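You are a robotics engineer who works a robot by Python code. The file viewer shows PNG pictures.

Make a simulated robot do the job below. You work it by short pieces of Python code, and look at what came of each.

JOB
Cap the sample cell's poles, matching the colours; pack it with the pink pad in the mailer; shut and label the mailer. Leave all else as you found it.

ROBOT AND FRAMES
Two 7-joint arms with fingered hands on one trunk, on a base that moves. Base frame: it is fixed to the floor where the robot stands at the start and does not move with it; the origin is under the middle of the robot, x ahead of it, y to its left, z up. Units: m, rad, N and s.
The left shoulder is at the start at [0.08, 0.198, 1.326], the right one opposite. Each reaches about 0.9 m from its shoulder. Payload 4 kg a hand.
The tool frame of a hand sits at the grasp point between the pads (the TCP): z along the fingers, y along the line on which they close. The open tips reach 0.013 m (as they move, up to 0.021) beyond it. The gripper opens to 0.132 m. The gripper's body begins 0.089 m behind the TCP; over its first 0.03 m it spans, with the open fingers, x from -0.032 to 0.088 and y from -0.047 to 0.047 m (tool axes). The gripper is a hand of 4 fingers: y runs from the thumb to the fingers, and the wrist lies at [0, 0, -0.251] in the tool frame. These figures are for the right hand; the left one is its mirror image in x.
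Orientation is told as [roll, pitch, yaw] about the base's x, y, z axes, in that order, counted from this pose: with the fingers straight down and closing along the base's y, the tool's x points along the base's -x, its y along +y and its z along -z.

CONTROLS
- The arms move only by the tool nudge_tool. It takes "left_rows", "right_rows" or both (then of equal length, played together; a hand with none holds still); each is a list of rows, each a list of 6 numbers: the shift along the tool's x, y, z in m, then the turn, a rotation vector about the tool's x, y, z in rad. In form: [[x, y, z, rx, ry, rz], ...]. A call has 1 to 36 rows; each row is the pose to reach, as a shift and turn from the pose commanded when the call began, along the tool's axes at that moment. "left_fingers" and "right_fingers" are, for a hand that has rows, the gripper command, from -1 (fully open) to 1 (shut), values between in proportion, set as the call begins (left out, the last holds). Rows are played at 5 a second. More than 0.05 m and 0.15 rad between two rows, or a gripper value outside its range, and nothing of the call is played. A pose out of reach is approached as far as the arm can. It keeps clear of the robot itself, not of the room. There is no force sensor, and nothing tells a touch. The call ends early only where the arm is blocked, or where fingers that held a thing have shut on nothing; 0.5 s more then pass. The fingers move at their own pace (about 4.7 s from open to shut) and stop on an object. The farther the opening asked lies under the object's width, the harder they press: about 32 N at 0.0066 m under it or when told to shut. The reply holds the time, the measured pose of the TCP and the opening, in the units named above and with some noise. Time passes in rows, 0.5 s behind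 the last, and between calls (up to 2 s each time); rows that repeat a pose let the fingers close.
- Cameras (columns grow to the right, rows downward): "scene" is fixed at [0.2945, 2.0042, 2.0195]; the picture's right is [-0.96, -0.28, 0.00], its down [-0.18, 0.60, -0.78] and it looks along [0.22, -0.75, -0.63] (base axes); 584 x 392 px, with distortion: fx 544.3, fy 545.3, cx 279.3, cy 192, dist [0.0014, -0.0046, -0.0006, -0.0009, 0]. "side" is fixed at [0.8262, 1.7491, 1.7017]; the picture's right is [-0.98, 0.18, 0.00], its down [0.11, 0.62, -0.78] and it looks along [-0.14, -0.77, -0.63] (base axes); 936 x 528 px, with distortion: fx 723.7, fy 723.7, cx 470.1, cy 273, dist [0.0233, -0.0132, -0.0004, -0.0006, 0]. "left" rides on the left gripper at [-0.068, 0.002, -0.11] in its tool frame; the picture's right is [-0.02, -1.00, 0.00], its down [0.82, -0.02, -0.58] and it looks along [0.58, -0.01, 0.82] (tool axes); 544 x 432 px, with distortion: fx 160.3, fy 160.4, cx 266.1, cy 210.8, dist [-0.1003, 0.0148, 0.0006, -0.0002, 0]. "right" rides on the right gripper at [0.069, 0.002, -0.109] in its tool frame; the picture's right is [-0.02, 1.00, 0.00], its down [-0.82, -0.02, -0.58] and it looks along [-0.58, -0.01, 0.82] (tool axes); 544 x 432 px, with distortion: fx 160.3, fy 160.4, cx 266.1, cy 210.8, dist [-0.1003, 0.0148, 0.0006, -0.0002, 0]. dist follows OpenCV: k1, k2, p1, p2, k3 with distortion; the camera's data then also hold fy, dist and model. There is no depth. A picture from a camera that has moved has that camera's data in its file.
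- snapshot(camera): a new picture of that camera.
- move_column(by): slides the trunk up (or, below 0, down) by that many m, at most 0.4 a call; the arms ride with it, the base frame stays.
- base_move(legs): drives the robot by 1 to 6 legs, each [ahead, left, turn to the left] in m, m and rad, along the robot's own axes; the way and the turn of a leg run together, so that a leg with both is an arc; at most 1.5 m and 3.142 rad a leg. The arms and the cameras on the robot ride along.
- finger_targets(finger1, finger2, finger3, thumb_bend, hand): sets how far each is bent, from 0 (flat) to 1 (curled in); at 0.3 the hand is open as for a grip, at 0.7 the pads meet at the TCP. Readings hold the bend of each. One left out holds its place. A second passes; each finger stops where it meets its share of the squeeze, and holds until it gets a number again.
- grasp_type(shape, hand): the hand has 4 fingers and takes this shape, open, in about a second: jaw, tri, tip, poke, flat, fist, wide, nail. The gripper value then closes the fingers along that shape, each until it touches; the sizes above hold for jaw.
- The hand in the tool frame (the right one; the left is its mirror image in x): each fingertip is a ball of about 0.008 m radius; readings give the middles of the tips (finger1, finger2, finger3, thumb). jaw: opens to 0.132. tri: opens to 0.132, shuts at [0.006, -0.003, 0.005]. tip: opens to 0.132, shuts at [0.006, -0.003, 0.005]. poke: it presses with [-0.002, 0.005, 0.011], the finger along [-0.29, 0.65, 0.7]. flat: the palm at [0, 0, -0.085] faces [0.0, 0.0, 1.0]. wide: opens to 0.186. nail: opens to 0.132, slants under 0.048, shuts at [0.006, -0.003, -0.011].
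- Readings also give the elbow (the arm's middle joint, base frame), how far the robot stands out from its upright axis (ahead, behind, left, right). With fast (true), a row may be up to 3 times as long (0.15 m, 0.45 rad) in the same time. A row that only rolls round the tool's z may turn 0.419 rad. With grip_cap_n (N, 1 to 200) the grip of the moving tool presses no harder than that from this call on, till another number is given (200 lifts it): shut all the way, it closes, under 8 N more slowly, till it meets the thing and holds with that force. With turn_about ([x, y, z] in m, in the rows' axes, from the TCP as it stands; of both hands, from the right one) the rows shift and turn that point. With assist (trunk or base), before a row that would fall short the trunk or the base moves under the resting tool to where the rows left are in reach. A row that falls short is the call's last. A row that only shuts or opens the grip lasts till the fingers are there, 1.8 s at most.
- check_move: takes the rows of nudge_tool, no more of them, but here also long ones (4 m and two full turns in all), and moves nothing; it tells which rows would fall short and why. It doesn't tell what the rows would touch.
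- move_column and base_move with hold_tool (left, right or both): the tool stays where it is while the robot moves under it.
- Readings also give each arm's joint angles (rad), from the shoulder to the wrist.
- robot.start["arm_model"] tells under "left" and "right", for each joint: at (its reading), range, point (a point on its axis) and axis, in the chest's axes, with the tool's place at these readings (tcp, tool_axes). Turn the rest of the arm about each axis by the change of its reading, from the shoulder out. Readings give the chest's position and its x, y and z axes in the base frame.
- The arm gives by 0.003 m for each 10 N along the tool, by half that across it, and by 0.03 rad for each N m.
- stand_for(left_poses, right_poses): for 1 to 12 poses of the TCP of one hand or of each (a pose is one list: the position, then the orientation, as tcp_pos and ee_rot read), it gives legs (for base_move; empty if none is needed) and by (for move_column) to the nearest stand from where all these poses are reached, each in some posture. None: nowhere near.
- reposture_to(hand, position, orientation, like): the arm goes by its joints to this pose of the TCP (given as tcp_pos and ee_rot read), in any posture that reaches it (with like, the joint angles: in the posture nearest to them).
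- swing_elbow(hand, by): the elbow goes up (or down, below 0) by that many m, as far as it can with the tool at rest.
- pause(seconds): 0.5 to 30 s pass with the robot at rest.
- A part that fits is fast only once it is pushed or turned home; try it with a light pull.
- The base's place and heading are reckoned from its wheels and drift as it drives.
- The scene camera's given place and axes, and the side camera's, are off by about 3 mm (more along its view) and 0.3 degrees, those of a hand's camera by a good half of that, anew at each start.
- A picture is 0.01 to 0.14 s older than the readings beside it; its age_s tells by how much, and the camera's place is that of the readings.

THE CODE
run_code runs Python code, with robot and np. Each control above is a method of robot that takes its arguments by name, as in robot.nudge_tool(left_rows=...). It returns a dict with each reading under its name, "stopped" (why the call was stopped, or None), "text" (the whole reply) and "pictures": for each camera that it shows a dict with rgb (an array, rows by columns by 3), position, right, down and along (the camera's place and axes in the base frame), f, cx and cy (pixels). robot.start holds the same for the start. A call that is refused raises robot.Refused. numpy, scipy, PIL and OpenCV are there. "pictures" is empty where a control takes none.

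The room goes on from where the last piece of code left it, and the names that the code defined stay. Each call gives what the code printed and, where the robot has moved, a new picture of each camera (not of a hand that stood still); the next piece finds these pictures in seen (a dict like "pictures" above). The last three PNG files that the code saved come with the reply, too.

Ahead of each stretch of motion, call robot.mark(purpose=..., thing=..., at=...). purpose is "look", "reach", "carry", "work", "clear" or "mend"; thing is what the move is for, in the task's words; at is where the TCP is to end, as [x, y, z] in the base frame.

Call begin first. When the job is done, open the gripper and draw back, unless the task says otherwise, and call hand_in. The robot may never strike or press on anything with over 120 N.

Request:
begin()

```text
The code runs in /workdir/runs/start0.
time: 0.0
left_tcp_pos: [0.3507, 0.3977, 0.9426]
left_ee_rot: [0.001, 0.003, 0.001]
left_gripper_width: 0.1318
left_shape: jaw
left_bend: [0.3, 0.3, 0.3, 0.3]
left_fingertips: [[-0.0178, 0.0739, 0.0048], [0.0177, 0.0736, 0.0046], [0.0185, -0.0743, 0.0044], [-0.0184, -0.0735, 0.0053]]
left_joint angles: [0.639, -0.702, 1.525, 1.141, 1.047, -2.58, 1.979]
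left_elbow: [0.11, 0.2217, 1.1115]
right_tcp_pos: [0.3192, 0.0133, 0.963]
right_ee_rot: [0.001, 0.0, -0.001]
right_gripper_width: 0.132
right_shape: jaw
right_bend: [0.3, 0.3, 0.3, 0.3]
right_fingertips: [[0.018, 0.0739, 0.0054], [-0.0183, 0.0738, 0.0048], [-0.0183, -0.0738, 0.0055], [0.0182, -0.0749, 0.0052]]
right_joint angles: [-0.724, -0.836, 1.655, 1.168, 1.082, -2.623, 0.236]
right_elbow: [0.0956, -0.1845, 1.1268]
trunk travel left (down, up): [-0.736, 0.104]
robot x, y, heading: [0.0007, -0.0016, -0.002]
stands out: [0.444, 0.275, 0.481, 0.364]
chest position: [0.0006, 0.0005, 1.326]
chest axes: [[1.0, 0.0, -0.001], [0.0, 1.0, -0.0007], [0.001, 0.0007, 1.0]]
at 0 s; pictures: scene, right, left, side
```

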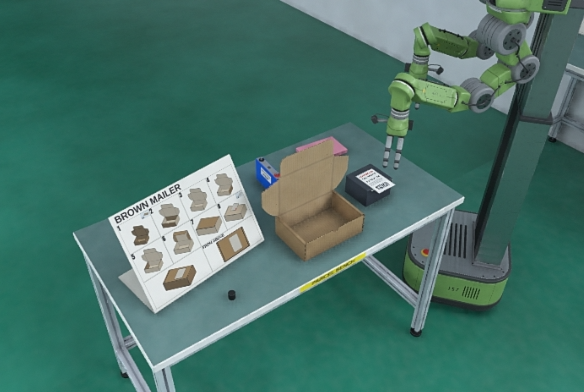

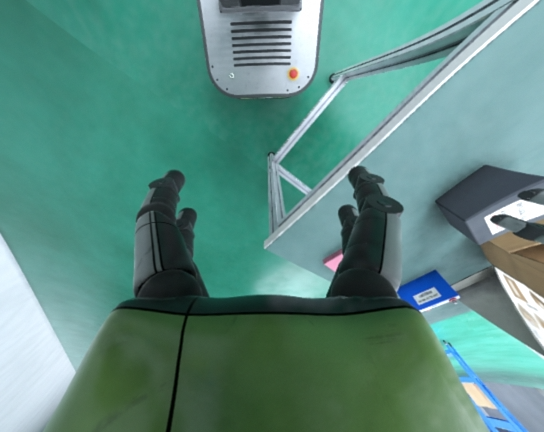

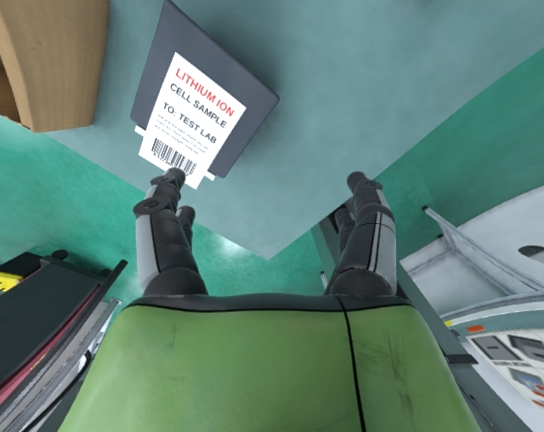

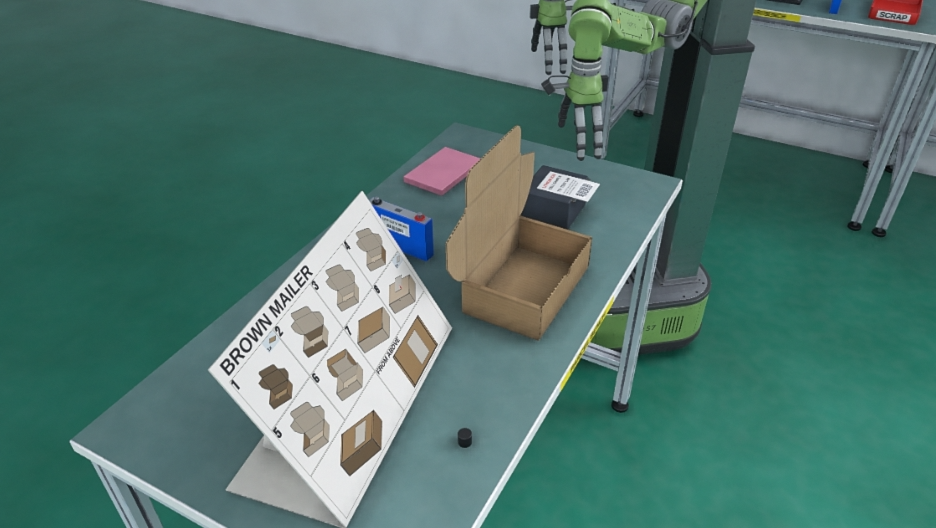

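```python
import numpy as np, cv2, json
from PIL import Image
print(robot.start.keys())
P=robot.start['pictures']
for k,v in P.items():
    print(k,{a:(b if a!='rgb' else b.shape) for a,b in v.items()})
print(robot.start['arm_model'])
def crop(pic,x0,y0,x1,y1,s,name):
    im=pic['rgb'] if isinstance(pic,dict) else pic
    c=cv2.resize(im[y0:y1,x0:x1],None,fx=s,fy=s,interpolation=cv2.INTER_CUBIC)
    Image.fromarray(c).save(name)
crop(P['side'],200,180,470,528,4,'a.png')
crop(P['scene'],100,140,280,320,6,'b.png')
crop(P['side'],350,110,630,350,4,'c.png')
```

```text
dict_keys(['stopped', 'text', 'time', 'left_tcp_pos', 'left_ee_rot', 'left_gripper_width', 'left_shape', 'left_bend', 'left_fingertips', 'left_joint angles', 'left_elbow', 'right_tcp_pos', 'right_ee_rot', 'right_gripper_width', 'right_shape', 'right_bend', 'right_fingertips', 'right_joint angles', 'right_elbow', 'trunk travel left (down, up)', 'robot x, y, heading', 'stands out', 'chest position', 'chest axes', 'pictures', 'arm_model'])
scene {'position': array([0.2945, 2.0042, 2.0195]), 'right': array([-0.96  , -0.2801,  0.    ]), 'down': array([-0.176 ,  0.6034, -0.7778]), 'along': array([ 0.2178, -0.7467, -0.6285]), 'f': 544.3, 'cx': 279.3, 'cy': 192.0, 'fy': 545.3, 'dist': array([ 0.0014, -0.0046, -0.0006, -0.0009,  0.    ]), 'model': 'radial', 'age_s': 0.077, 'rgb': (392, 584, 3)}
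right {'position': array([0.2499, 0.0149, 1.0723]), 'right': array([ 2.400e-02,  9.997e-01, -2.000e-04]), 'down': array([ 0.8159, -0.0194,  0.5779]), 'along': array([ 0.5777, -0.014 , -0.8161]), 'f': 160.3, 'cx': 266.1, 'cy': 210.8, 'fy': 160.4, 'dist': array([-0.1003,  0.0148,  0.0006, -0.0002,  0.    ]), 'model': 'radial', 'age_s': 0.071, 'rgb': (432, 544, 3)}
left {'position': array([0.4198, 0.4003, 1.0542]), 'right': array([ 2.570e-02, -9.997e-01, -1.000e-04]), 'down': array([-0.815 , -0.021 ,  0.5791]), 'along': array([-0.5789, -0.0149, -0.8153]), 'f': 160.3, 'cx': 266.1, 'cy': 210.8, 'fy': 160.4, 'dist': array([-0.1003,  0.0148,  0.0006, -0.0002,  0.    ]), 'model': 'radial', 'age_s': 0.067, 'rgb': (432, 544, 3)}
side {'position': array([0.8262, 1.7491, 1.7017]), 'right': array([-0.9845,  0.1752,  0.    ]), 'down': array([ 0.1098,  0.617 , -0.7793]), 'along': array([-0.1365, -0.7672, -0.6267]), 'f': 723.7, 'cx': 470.1, 'cy': 273.0, 'fy': 723.7, 'dist': array([ 0.0233, -0.0132, -0.0004, -0.0006,  0.    ]), 'model': 'radial', 'age_s': 0.093, 'rgb': (528, 936, 3)}
{'left': {'at': [0.63914, -0.70232, 1.52594, 1.14197, 1.04685, -2.5796, 1.97833], 'range': [[-1.8675, 1.8675], [-1.15192, 2.16421], [-0.45379, 1.65806], [0.03491, 2.56563], [-2.86234, 2.86234], [-2.86234, 2.86234], [-3.00197, 3.00197]], 'point': [[0.0786, 0.1966, 0.1004], [0.0787, 0.1966, 0.0003], [-0.0082, 0.132, -0.128], [0.1104, 0.2202, -0.2155], [0.1939, 0.2822, -0.2111], [0.3475, 0.3964, -0.131], [0.3476, 0.3965, -0.201]], 'axis': [[-0.001, -0.0007, 1.0], [0.5966, -0.8026, 0.0], [0.5966, -0.8026, 0.0], [0.5966, -0.8026, 0.0], [-0.7405, -0.5504, -0.3857], [-0.344, -0.7955, 0.4988], [-0.001, -0.0013, 1.0]], 'slides': [False, False, False, False, False, False, False], 'tcp': [0.3477, 0.3967, -0.3824], 'tool_axes':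 [[-1.0, 0.0004, -0.001], [0.0004, 1.0, 0.0013], [0.001, 0.0013, -1.0]]}, 'right': {'at': [-0.72501, -0.83619, 1.6537, 1.16728, 1.08228, -2.62323, 0.23632], 'range': [[-1.8675, 1.8675], [-1.15192, 2.16421], [-0.45379, 1.65806], [0.03491, 2.56563], [-2.86234, 2.86234], [-2.86234, 2.86234], [-3.00197, 3.00197]], 'point': [[0.0786, -0.1985, 0.1001], [0.0787, -0.1984, 0.0001], [-0.0144, -0.281, -0.1126], [0.0958, -0.1834, -0.2011], [0.1735, -0.1145, -0.1947], [0.3156, 0.0114, -0.111], [0.3158, 0.0115, -0.181]], 'axis': [[0.001, 0.0007, -1.0], [0.6631, -0.7485, 0.0001], [0.6631, -0.7485, 0.0001], [0.6631, -0.7485, 0.0001], [0.6849, 0.6068, 0.4033], [0.8429, 0.2038, -0.498], [0.0024, 0.0007, -1.0]], 'slides': [False, False, False, False, False, False, False], 'tcp': [0.3163, 0.0116, -0.3623], 'tool_axes': [[-1.0, -0.0008, -0.0024], [-0.0008, 1.0, 0.0007], [0.0024, 0.0007, -1.0]]}}
at 0 s; pictures: a.png, b.png, c.png
```

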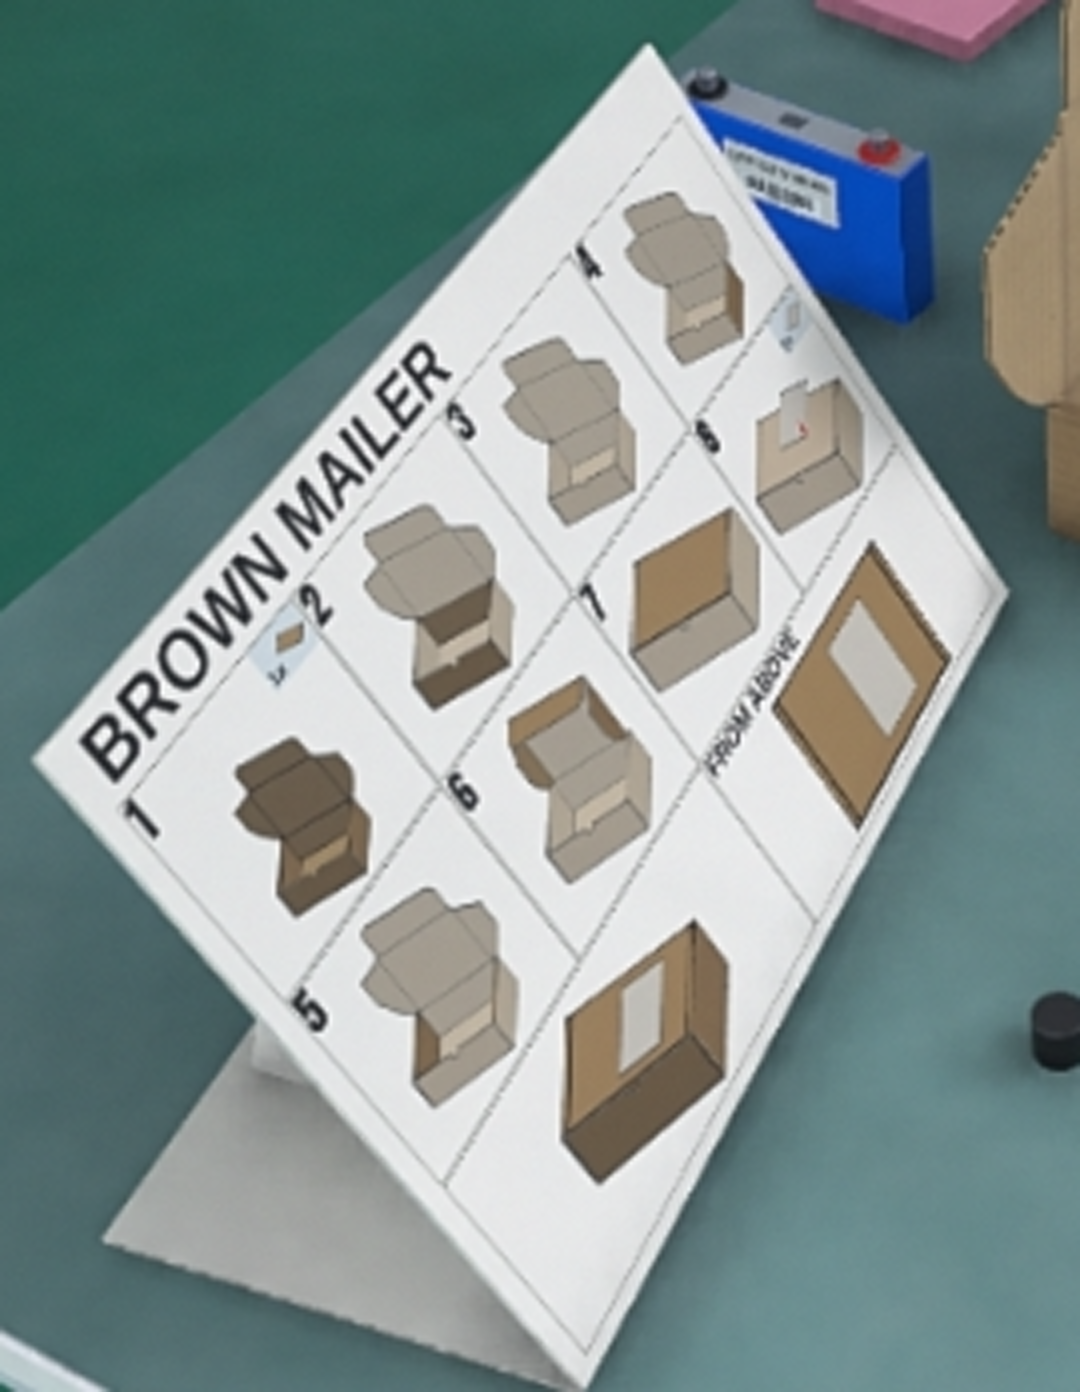

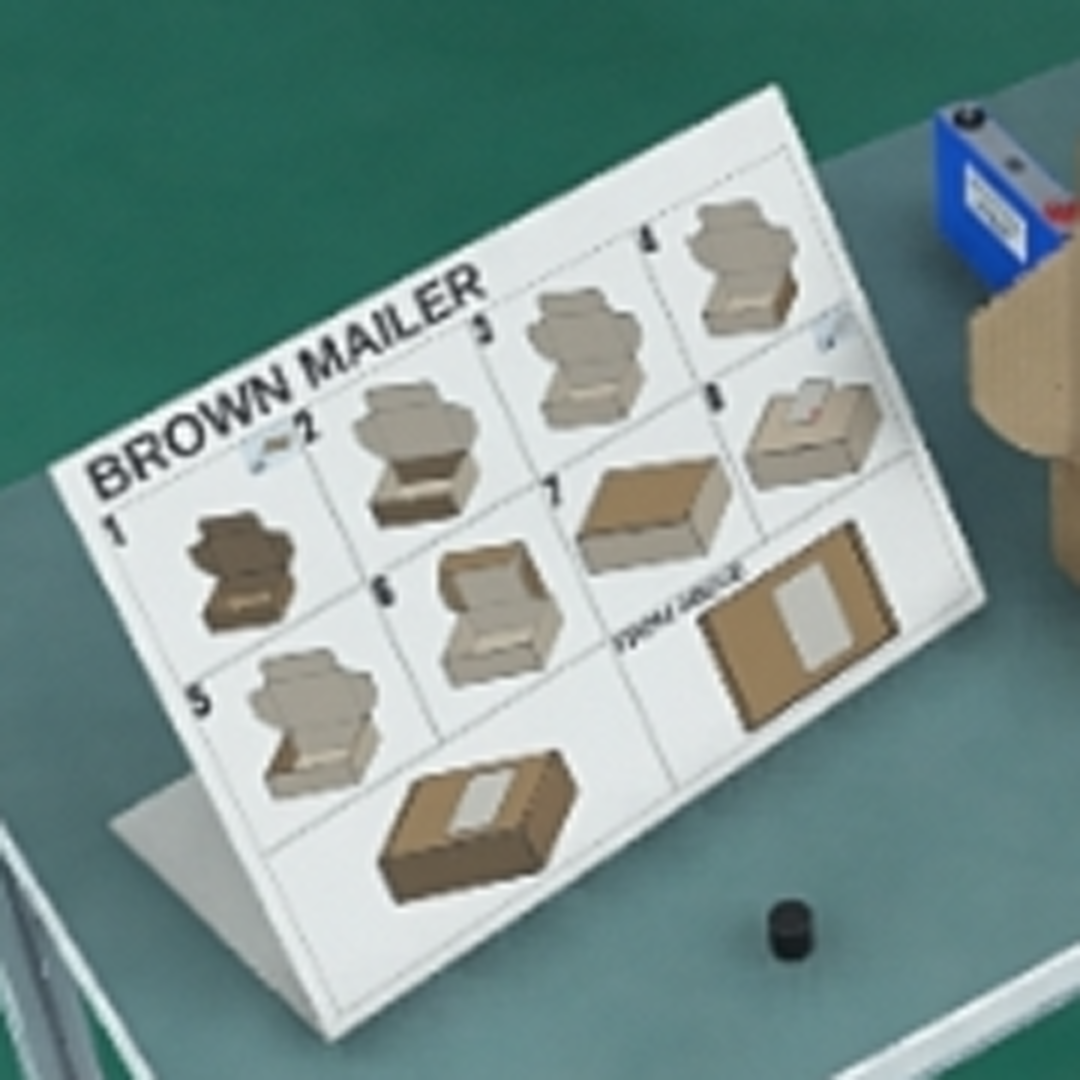

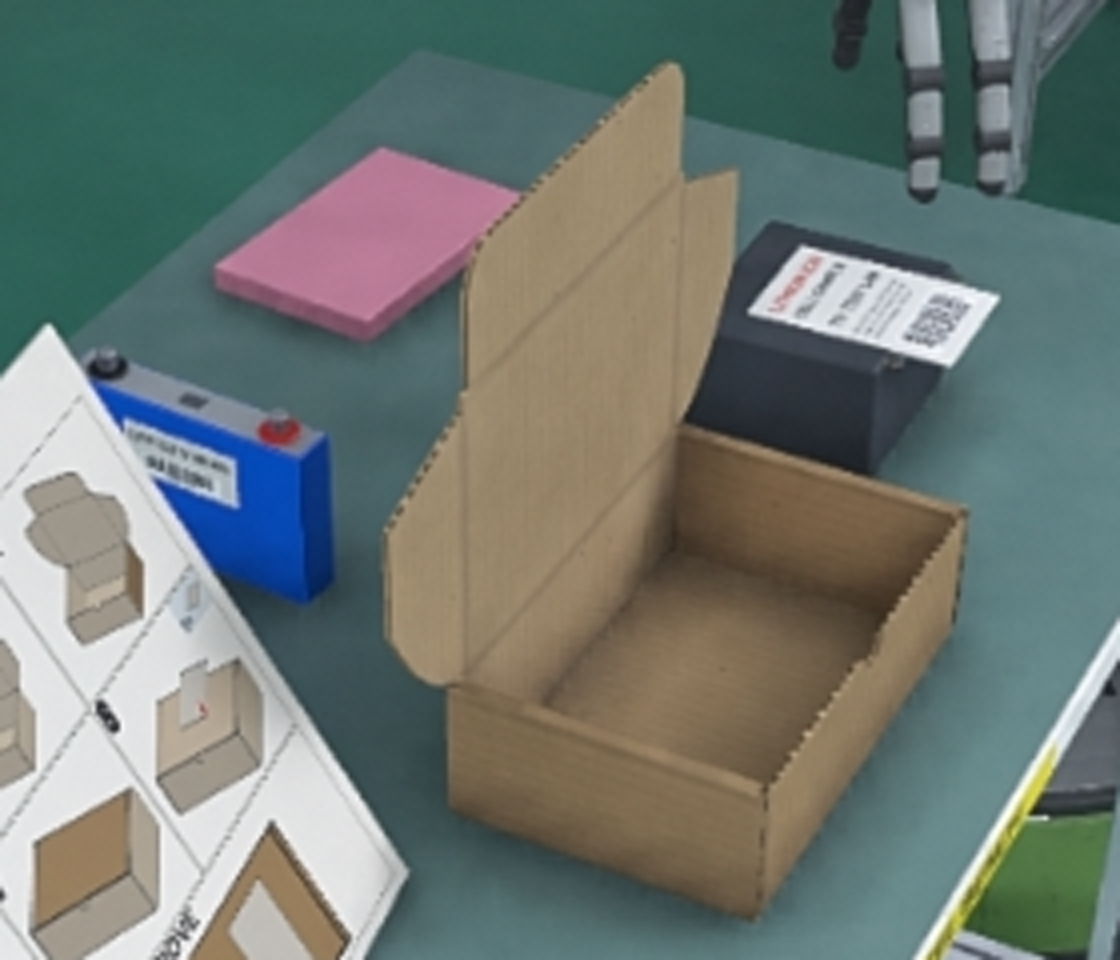

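```python
def Kd(p):
    K=np.array([[p['f'],0,p['cx']],[0,p.get('fy',p['f']),p['cy']],[0,0,1.]]);return K,np.array(p['dist'],float)
def Rm(p): return np.array([p['right'],p['down'],p['along']],float)
def ray(p,uv):
    K,d=Kd(p)
    n=cv2.undistortPointsIter(np.array([[uv]],float),K,d,None,None,(cv2.TERM_CRITERIA_COUNT|cv2.TERM_CRITERIA_EPS,200,1e-10))[0,0]
    v=Rm(p).T@np.array([n[0],n[1],1.]);return np.array(p['position'],float),v/np.linalg.norm(v)
def onz(p,uv,z):
    o,v=ray(p,uv);return o+v*(z-o[2])/v[2]
def proj(p,X):
    X=np.atleast_2d(np.array(X,float));K,d=Kd(p)
    c=(X-np.array(p['position']))@Rm(p).T
    u,_=cv2.projectPoints(c,np.zeros(3),np.zeros(3),K,d);return u[:,0,:]
def tri(*obs):
    A=np.zeros((3,3));b=np.zeros(3);R=[]
    for p,uv in obs:
        o,v=ray(p,uv);M=np.eye(3)-np.outer(v,v);A+=M;b+=M@o;R.append((o,M))
    X=np.linalg.solve(A,b);return X,[float(np.linalg.norm(M@(X-o))) for o,M in R]
def snap(cam,n=1):
    ims=[]
    for i in range(n):
        r=robot.snapshot(camera=cam);p=r['pictures'][cam];ims.append(p['rgb'].astype(float))
    p=dict(p);p['rgb']=np.clip(np.mean(ims,0)+.5,0,255).astype(np.uint8);return p
np.set_printoptions(precision=4,suppress=True,linewidth=150)
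S0={c:snap(c,6) for c in ['scene','side','left','right']}
crop(S0['scene'],230,110,420,280,6,'a.png')
crop(S0['right'],300,140,544,400,4,'b.png')
crop(S0['left'],0,0,544,260,2,'c.png')
r=robot.snapshot(camera='scene');print(r['text'])
```

```text
taken
at 0 s; pictures: a.png, b.png, c.png
```

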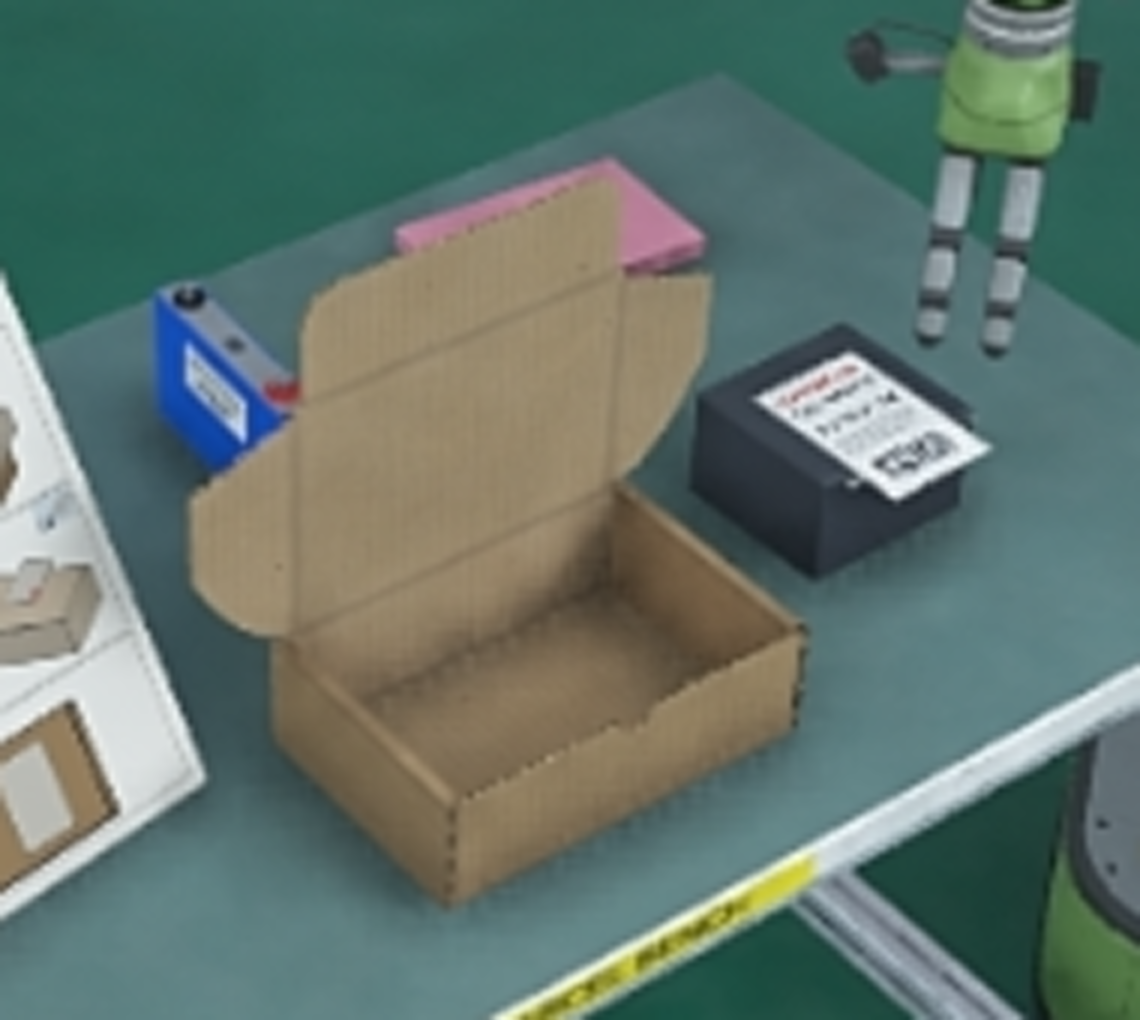

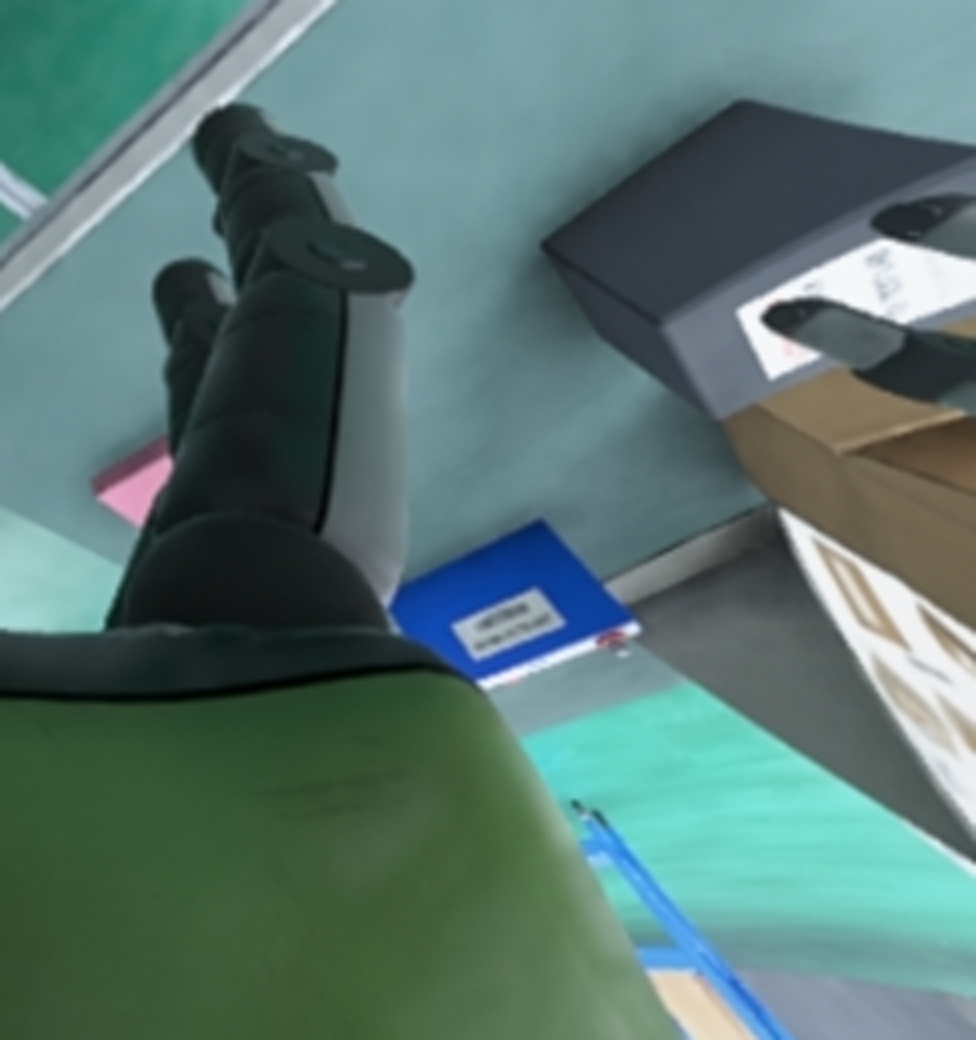

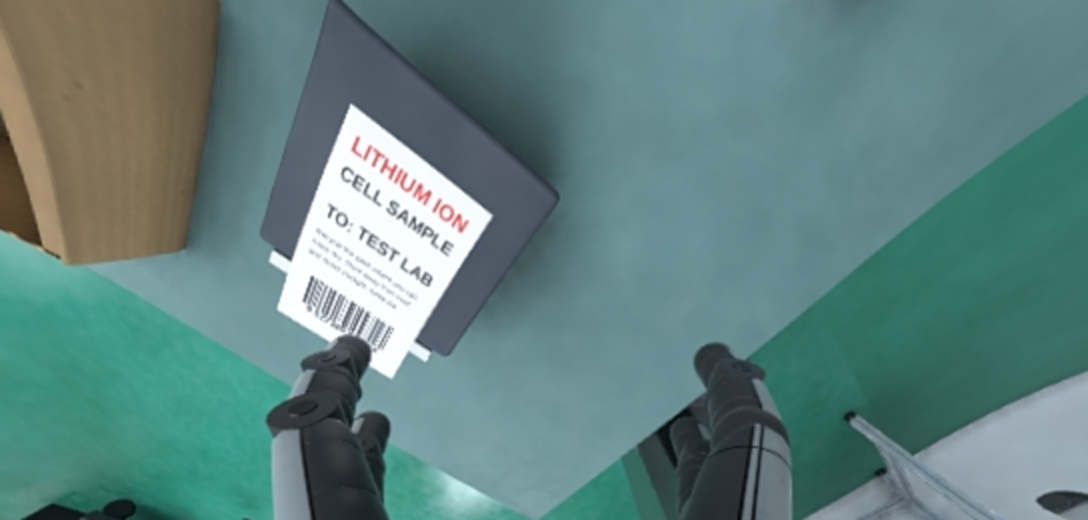

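```python
sc,sd=S0['scene'],S0['side']
def A(x,y): return (230+(x+.5)/6-.5,110+(y+.5)/6-.5)
def C(x,y): return (350+(x+.5)/4-.5,110+(y+.5)/4-.5)
pts={'tab_back_right':(A(720,72),C(422,48)),
'tab_front_right':((465,197),(683,181)),
'tab_back_left':((73,232),(69,441)),
'box_FL_top':(A(455,803),C(767,787)),'box_FL_bot':(A(452,908),C(757,918)),
'box_FR_top':(A(806,628),C(968,512)),'box_FR_bot':(A(797,722),C(957,620)),
'box_BL_top':(A(275,640),C(448,687)),'box_BL_bot':(A(273,742),C(450,805)),
'box_BR_top':(A(620,480),C(682,424)),
'lid_TL':(A(300,407),C(466,395)),'lid_TR':(A(622,275),C(684,182)),
'earR_top':(A(712,277),C(738,170)),'earL_top':(A(192,494),C(386,528)),
'pad_back_r':(A(612,157),C(382,148)),'pad_back_l':(A(396,230),C(216,266)),
'blackpole':(A(188,292),C(106,355)),'redpole':(A(283,385),C(280,417)),
'label_FL':(A(895,500),C(951,366)),'label_FR':(A(993,448),C(1000,296)),'label_BL':(A(755,396),C(749,311)),'label_BR':(A(850,352),C(803,246)),
'disp_BR':(A(838,322),C(775,222)),'disp_FLtop':(A(826,485),C(877,372)),
'cap':((231.5,294),(464.5,436))}
W={}
for k,(a,b) in pts.items():
    X,e=tri((sc,a),(sd,b));W[k]=X;print(k,X,np.round(e,4))
crop(S0['right'],390,260,480,340,12,'a.png')
crop(S0['side'],0,0,936,528,1.6,'b.png')
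```

```text
tab_back_right [0.561  0.0401 0.8176] [0.0027 0.0027]
tab_front_right [0.0816 0.4053 0.8066] [0.0015 0.0015]
tab_back_left [1.3102 0.9382 0.7945] [0.0003 0.0003]
box_FL_top [0.5456 0.8653 0.8865] [0.0026 0.0026]
box_FL_bot [0.5451 0.8639 0.8095] [0.0016 0.0016]
box_FR_top [0.4002 0.6856 0.8845] [0.0016 0.0016]
box_FR_bot [0.3985 0.6857 0.8181] [0.002 0.002]
box_BL_top [0.6669 0.7709 0.883 ] [0.0021 0.0021]
box_BL_bot [0.6669 0.775  0.815 ] [0.0032 0.0032]
box_BR_top [0.5195 0.5954 0.8886] [0.002 0.002]
lid_TL [0.6565 0.7603 1.0307] [0.0015 0.0015]
lid_TR [0.5262 0.601  1.029 ] [0.0016 0.0016]
earR_top [0.4857 0.5493 1.0018] [0.0024 0.0024]
earL_top [0.6981 0.8088 1.0029] [0.0013 0.0013]
pad_back_r [0.6086 0.1795 0.825 ] [0.0021 0.0021]
pad_back_l [0.7241 0.307  0.8284] [0.0027 0.0027]
blackpole [0.7963 0.5162 0.9086] [0.0033 0.0033]
redpole [0.7175 0.5858 0.9079] [0.0037 0.0037]
label_FL [0.3708 0.5647 0.8852] [0.0027 0.0027]
label_FR [0.3244 0.5021 0.8842] [0.0023 0.0023]
label_BL [0.461  0.4989 0.8887] [0.0017 0.0017]
label_BR [0.4155 0.439  0.8875] [0.0022 0.0022]
disp_BR [0.4262 0.4186 0.8922] [0.0018 0.0018]
disp_FLtop [0.4095 0.5626 0.885 ] [0.0024 0.0024]
cap [0.7118 1.0587 0.8202] [0.0013 0.0013]
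at 0 s; pictures: a.png, b.png
```

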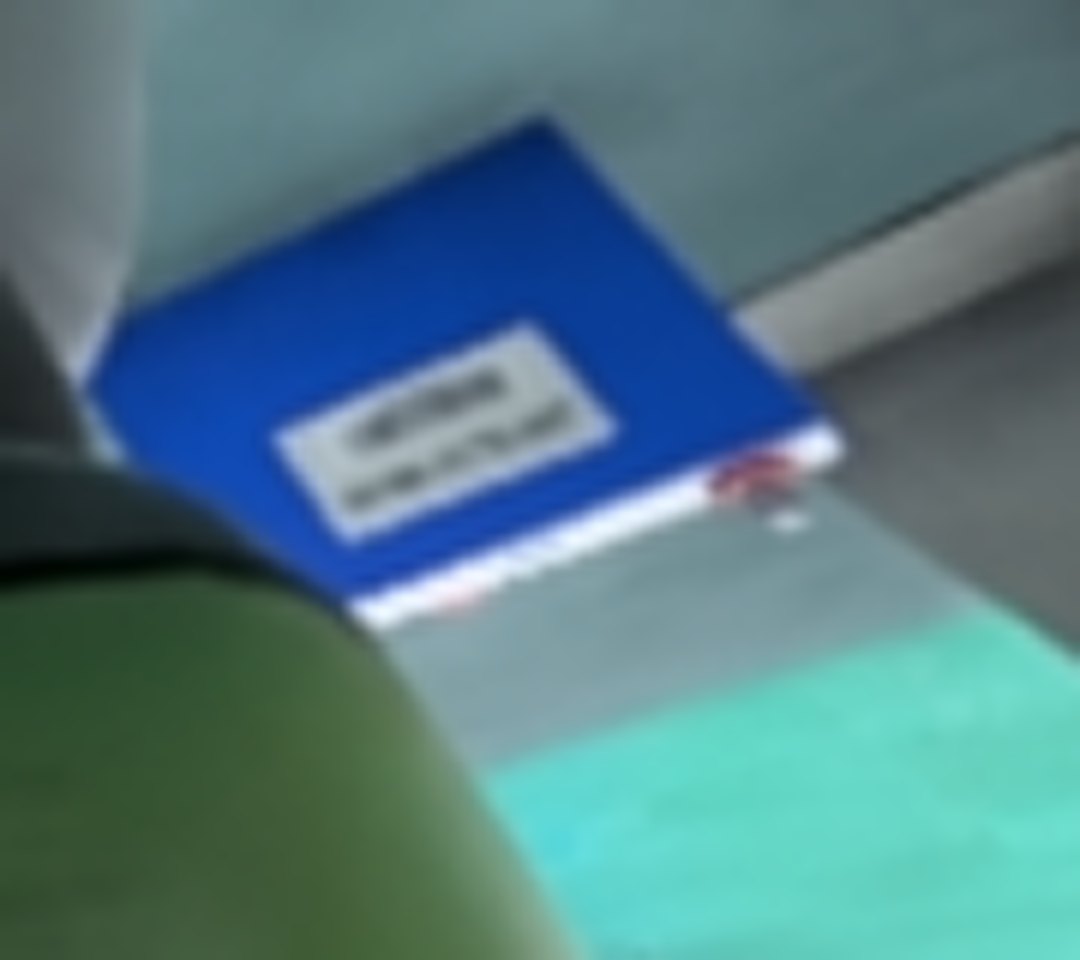

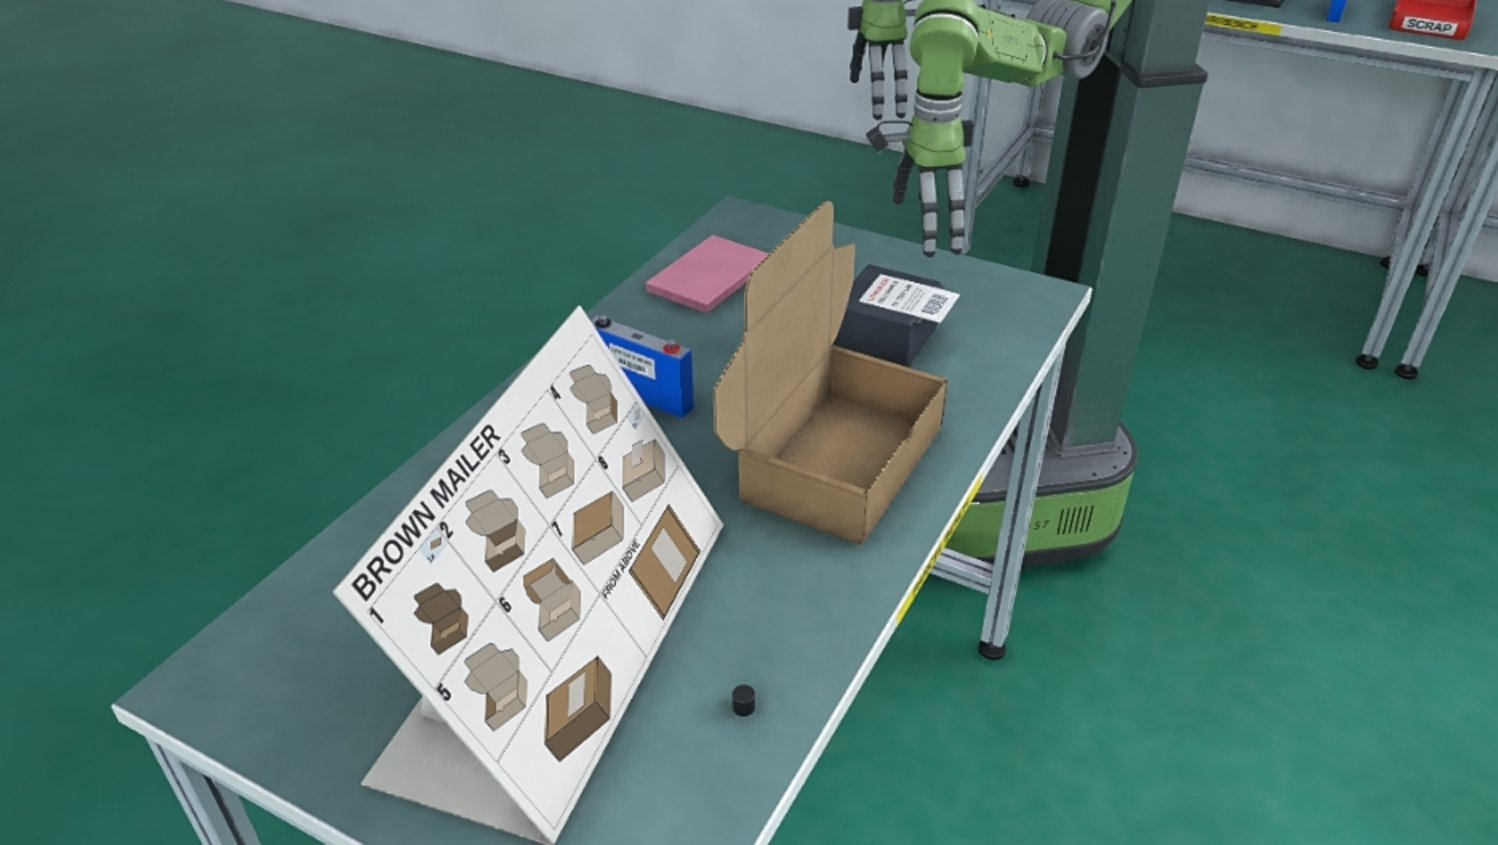

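```python
R0=S0['right'];L0=S0['left']
for z in (0.82,0.83): print(onz(R0,(427.9,309.8),z))
print('redpole in right',proj(R0,W['redpole']),'seen',(390+790/12-.5,260+520/12-.5))
print('black',proj(R0,W['blackpole']))
for k in ['label_FL','label_FR','label_BL','label_BR','box_FR_bot','box_FR_top','tab_front_right']: print(k,proj(L0,W[k])*2)
pts2={'card_TL':((108.3,218),(208,370)),'card_TR':((229,153.5),(361.7,190.5)),'card_BR':((264,239.5),(452,328)),'card_BL':((155,313),(346,528)),'card_footL':((118,277),(225.5,490))}
for k,(a,b) in pts2.items():
    X,e=tri((sc,a),(sd,b));W[k]=X;print(k,X,np.round(e,4))
for z in (0.80,0.81): print(z,onz(sc,(158,366),z),onz(sc,(465,197),z),onz(sc,(73,232),z),onz(sc,A(720,72),z),onz(sd,C(422,48),z))
# top view
def topview(p,z,x0,x1,y0,y1,s):
    xs=np.arange(x1,x0,-s);ys=np.arange(y1,y0,-s)
    Y,X=np.meshgrid(ys,xs);Pw=np.stack([X,Y,np.full_like(X,z)],-1).reshape(-1,3)
    uv=proj(p,Pw).reshape(X.shape+(2,)).astype(np.float32)
    return cv2.remap(p['rgb'],uv[...,0],uv[...,1],cv2.INTER_CUBIC)
Image.fromarray(np.hstack([topview(sc,0.81,-0.3,1.5,-0.2,1.6,0.0025),topview(sd,0.81,-0.3,1.5,-0.2,1.6,0.0025)])).save('a.png')
crop(S0['left'],0,150,544,432,2.5,'b.png')
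crop(S0['scene'],0,0,584,392,2.4,'c.png')
```

```text
[0.9904 0.7259 0.82  ]
[0.9611 0.6977 0.83  ]
redpole in right [[463.4546 304.5487]] seen (455.3333333333333, 302.8333333333333)
black [[426.5808 317.6498]]
label_FL [[239.2245 313.1194]]
label_FR [[363.5552 384.6895]]
label_BL [[290.0594  95.381 ]]
label_BR [[446.4402 214.3428]]
box_FR_bot [[146.5487 252.8574]]
box_FR_top [[  2.358  258.6331]]
tab_front_right [[521.2847 527.1387]]
card_TL [1.03   1.0962 1.062 ] [0.0013 0.0013]
card_TR [0.8238 0.7373 1.0696] [0.0016 0.0016]
card_BR [0.6922 0.8139 0.8142] [0.0017 0.0017]
card_BL [0.8959 1.174  0.8086] [0.0004 0.0004]
card_footL [1.0633 1.0807 0.8055] [0.0008 0.0008]
0.8 [0.8167 1.3202 0.8   ] [0.0804 0.399  0.8   ] [1.3055 0.9434 0.8   ] [0.5636 0.0163 0.8   ] [0.5558 0.0003 0.8   ]
0.81 [0.8124 1.3258 0.81  ] [0.0821 0.4121 0.81  ] [1.2972 0.9521 0.81  ] [0.5614 0.0326 0.81  ] [0.5588 0.0197 0.81  ]
at 0 s; pictures: a.png, b.png, c.png
```

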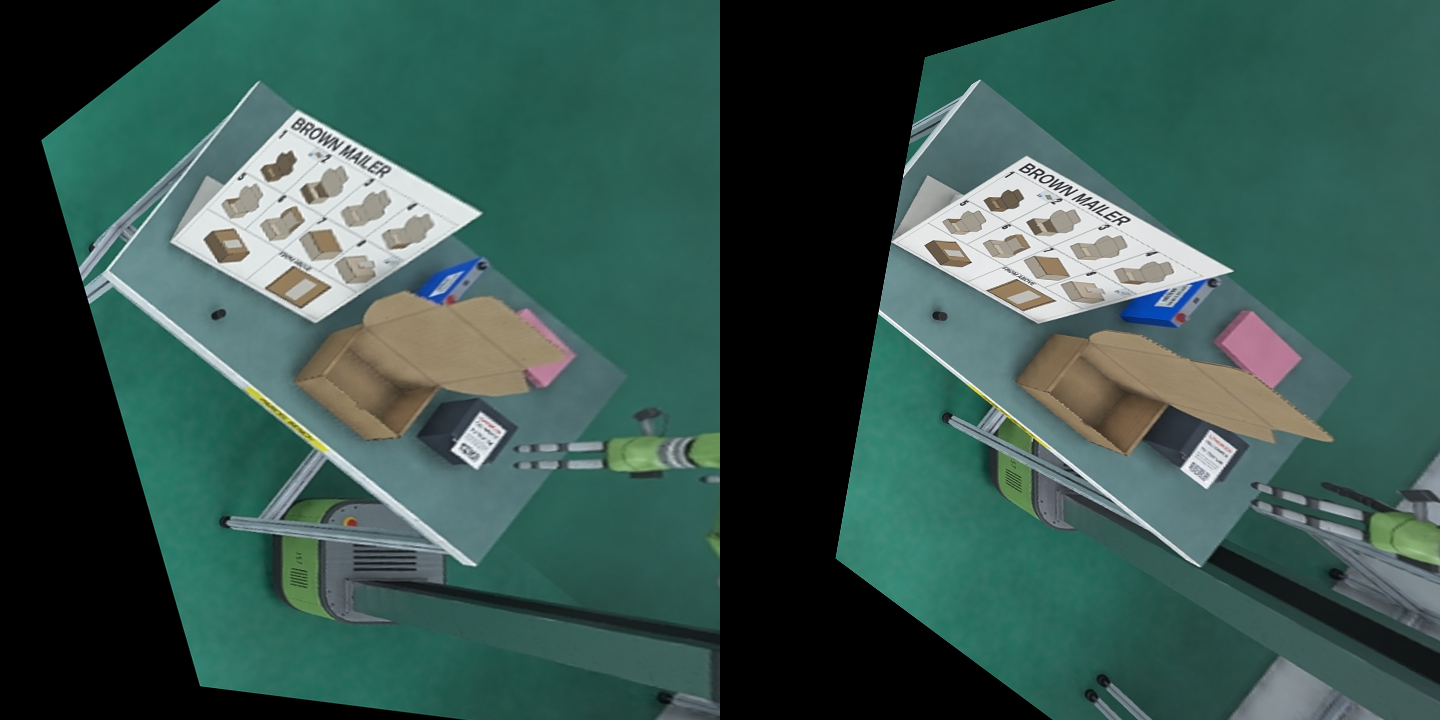

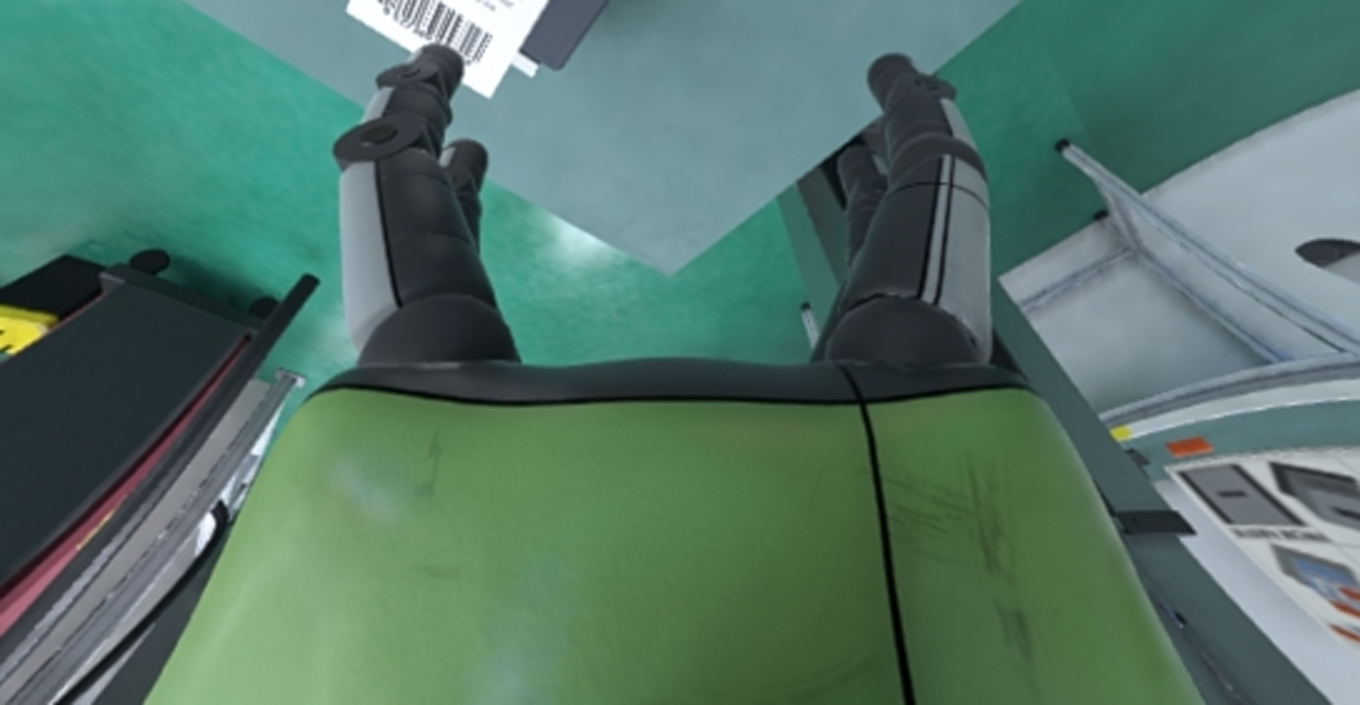

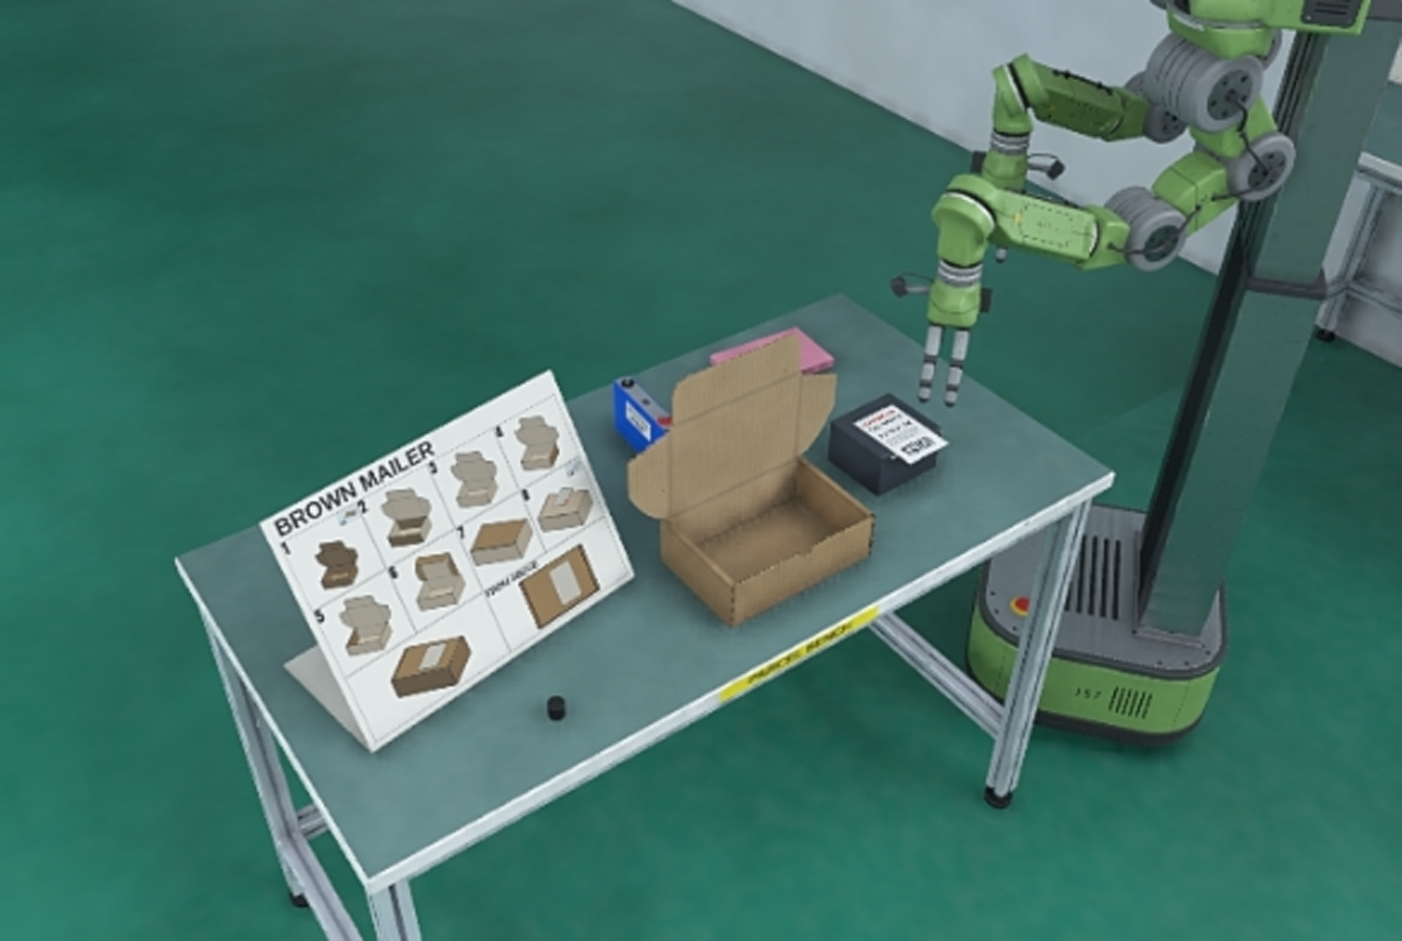

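```python
def zoom(pic,x0,y0,x1,y1,s,name=None,marks=None,step=10,gamma=1.0,lines=None):
    im=pic['rgb'] if isinstance(pic,dict) else pic
    x0=max(0,int(x0));y0=max(0,int(y0));x1=min(im.shape[1],int(x1));y1=min(im.shape[0],int(y1))
    c=cv2.resize(im[y0:y1,x0:x1],None,fx=s,fy=s,interpolation=cv2.INTER_CUBIC)
    if gamma!=1: c=(255*(c/255.)**gamma).astype(np.uint8)
    c=np.ascontiguousarray(c)
    f=lambda u,v:(int(round((u-x0+.5)*s-.5)),int(round((v-y0+.5)*s-.5)))
    if step:
        for u in range((x0//step+1)*step,x1,step):
            X=f(u,0)[0];cv2.line(c,(X,0),(X,8),(255,255,0),1);cv2.putText(c,str(u),(X-12,20),0,.38,(255,255,0),1)
        for v in range((y0//step+1)*step,y1,step):
            Y=f(0,v)[1];cv2.line(c,(0,Y),(8,Y),(255,255,0),1);cv2.putText(c,str(v),(10,Y+4),0,.38,(255,255,0),1)
    if marks is not None:
        for u,v in marks:
            if abs(u)<1e4 and abs(v)<1e4: cv2.drawMarker(c,f(u,v),(255,0,255),cv2.MARKER_CROSS,9,1)
    if lines is not None:
        for L in lines:
            cv2.polylines(c,[np.array([f(u,v) for u,v in np.clip(L,-3000,3000)],np.int32)],False,(0,255,0),1,cv2.LINE_AA)
    if name: Image.fromarray(c).save(name)
    return c
def rect(p,q,w,h):
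    H=cv2.getPerspectiveTransform(np.float32(q),np.float32([[0,0],[w,0],[w,h],[0,h]]));return cv2.warpPerspective(p['rgb'],H,(w,h),flags=cv2.INTER_CUBIC)
Image.fromarray(rect(sd,[(208,370),(361.7,190.5),(452,328),(346,528.5)],1260,891)).save('a.png')
Image.fromarray(rect(sc,[(108,217.7),(228.7,153.5),(264,239.5),(155,313.3)],1260,891)).save('b.png')
from scipy.spatial.transform import Rotation as Ro
R_0=np.diag([-1.,1,-1])
def Rtool(rpy): return Ro.from_euler('xyz',rpy).as_matrix()@R_0
def rpy_of(R): return Ro.from_matrix(R@R_0).as_euler('xyz')
def tips(r,h): return np.array(r[h+'_tcp_pos'])+np.array(r[h+'_fingertips'])@Rtool(r[h+'_ee_rot']).T
st=robot.start
T=np.vstack([tips(st,'left'),tips(st,'right')])
print(proj(sd,T),proj(sc,T))
Image.fromarray(np.hstack([zoom(sd,525,50,615,170,8,marks=proj(sd,T)),zoom(sc,370,70,440,190,8,marks=proj(sc,T))])).save('c.png')
for uv in [(60,256),(105,270),(123,262),(425,208),(442,236)]: print(uv,onz(L0,uv,0.0))
for uv in [(333,78),(271,153)]: print(uv,onz(R0,uv,0.0))
for uv in [(621,409),(880,235),(855,229)]: print(uv,onz(sd,uv,0.0))
```

```text
[[578.1199 157.1838]
 [594.3485 155.4749]
 [574.5998 123.1991]
 [558.8752 125.1313]
 [560.319   71.6782]
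 [546.2287  72.4921]
 [532.0287  50.158 ]
 [545.3087  48.9461]] [[385.2334 163.4188]
 [395.8168 165.025 ]
 [400.9812 141.5291]
 [390.5412 140.2843]
 [416.7021 105.7847]
 [407.225  104.3021]
 [411.0127  86.9502]
 [420.1403  87.9704]]
(60, 256) [-1.0836  2.9368  0.    ]
(105, 270) [-1.3171  2.4365  0.    ]
(123, 262) [-1.1118  2.0512  0.    ]
(425, 208) [-0.2609 -1.0227  0.    ]
(442, 236) [-0.604  -1.4784  0.    ]
(333, 78) [0.1271 0.3841 0.    ]
(271, 153) [0.5425 0.0401 0.    ]
(621, 409) [0.1197 0.3954 0.    ]
(880, 235) [-1.1974 -0.2851  0.    ]
(855, 229) [-1.1241 -0.3403  0.    ]
at 0 s; pictures: a.png, b.png, c.png
```

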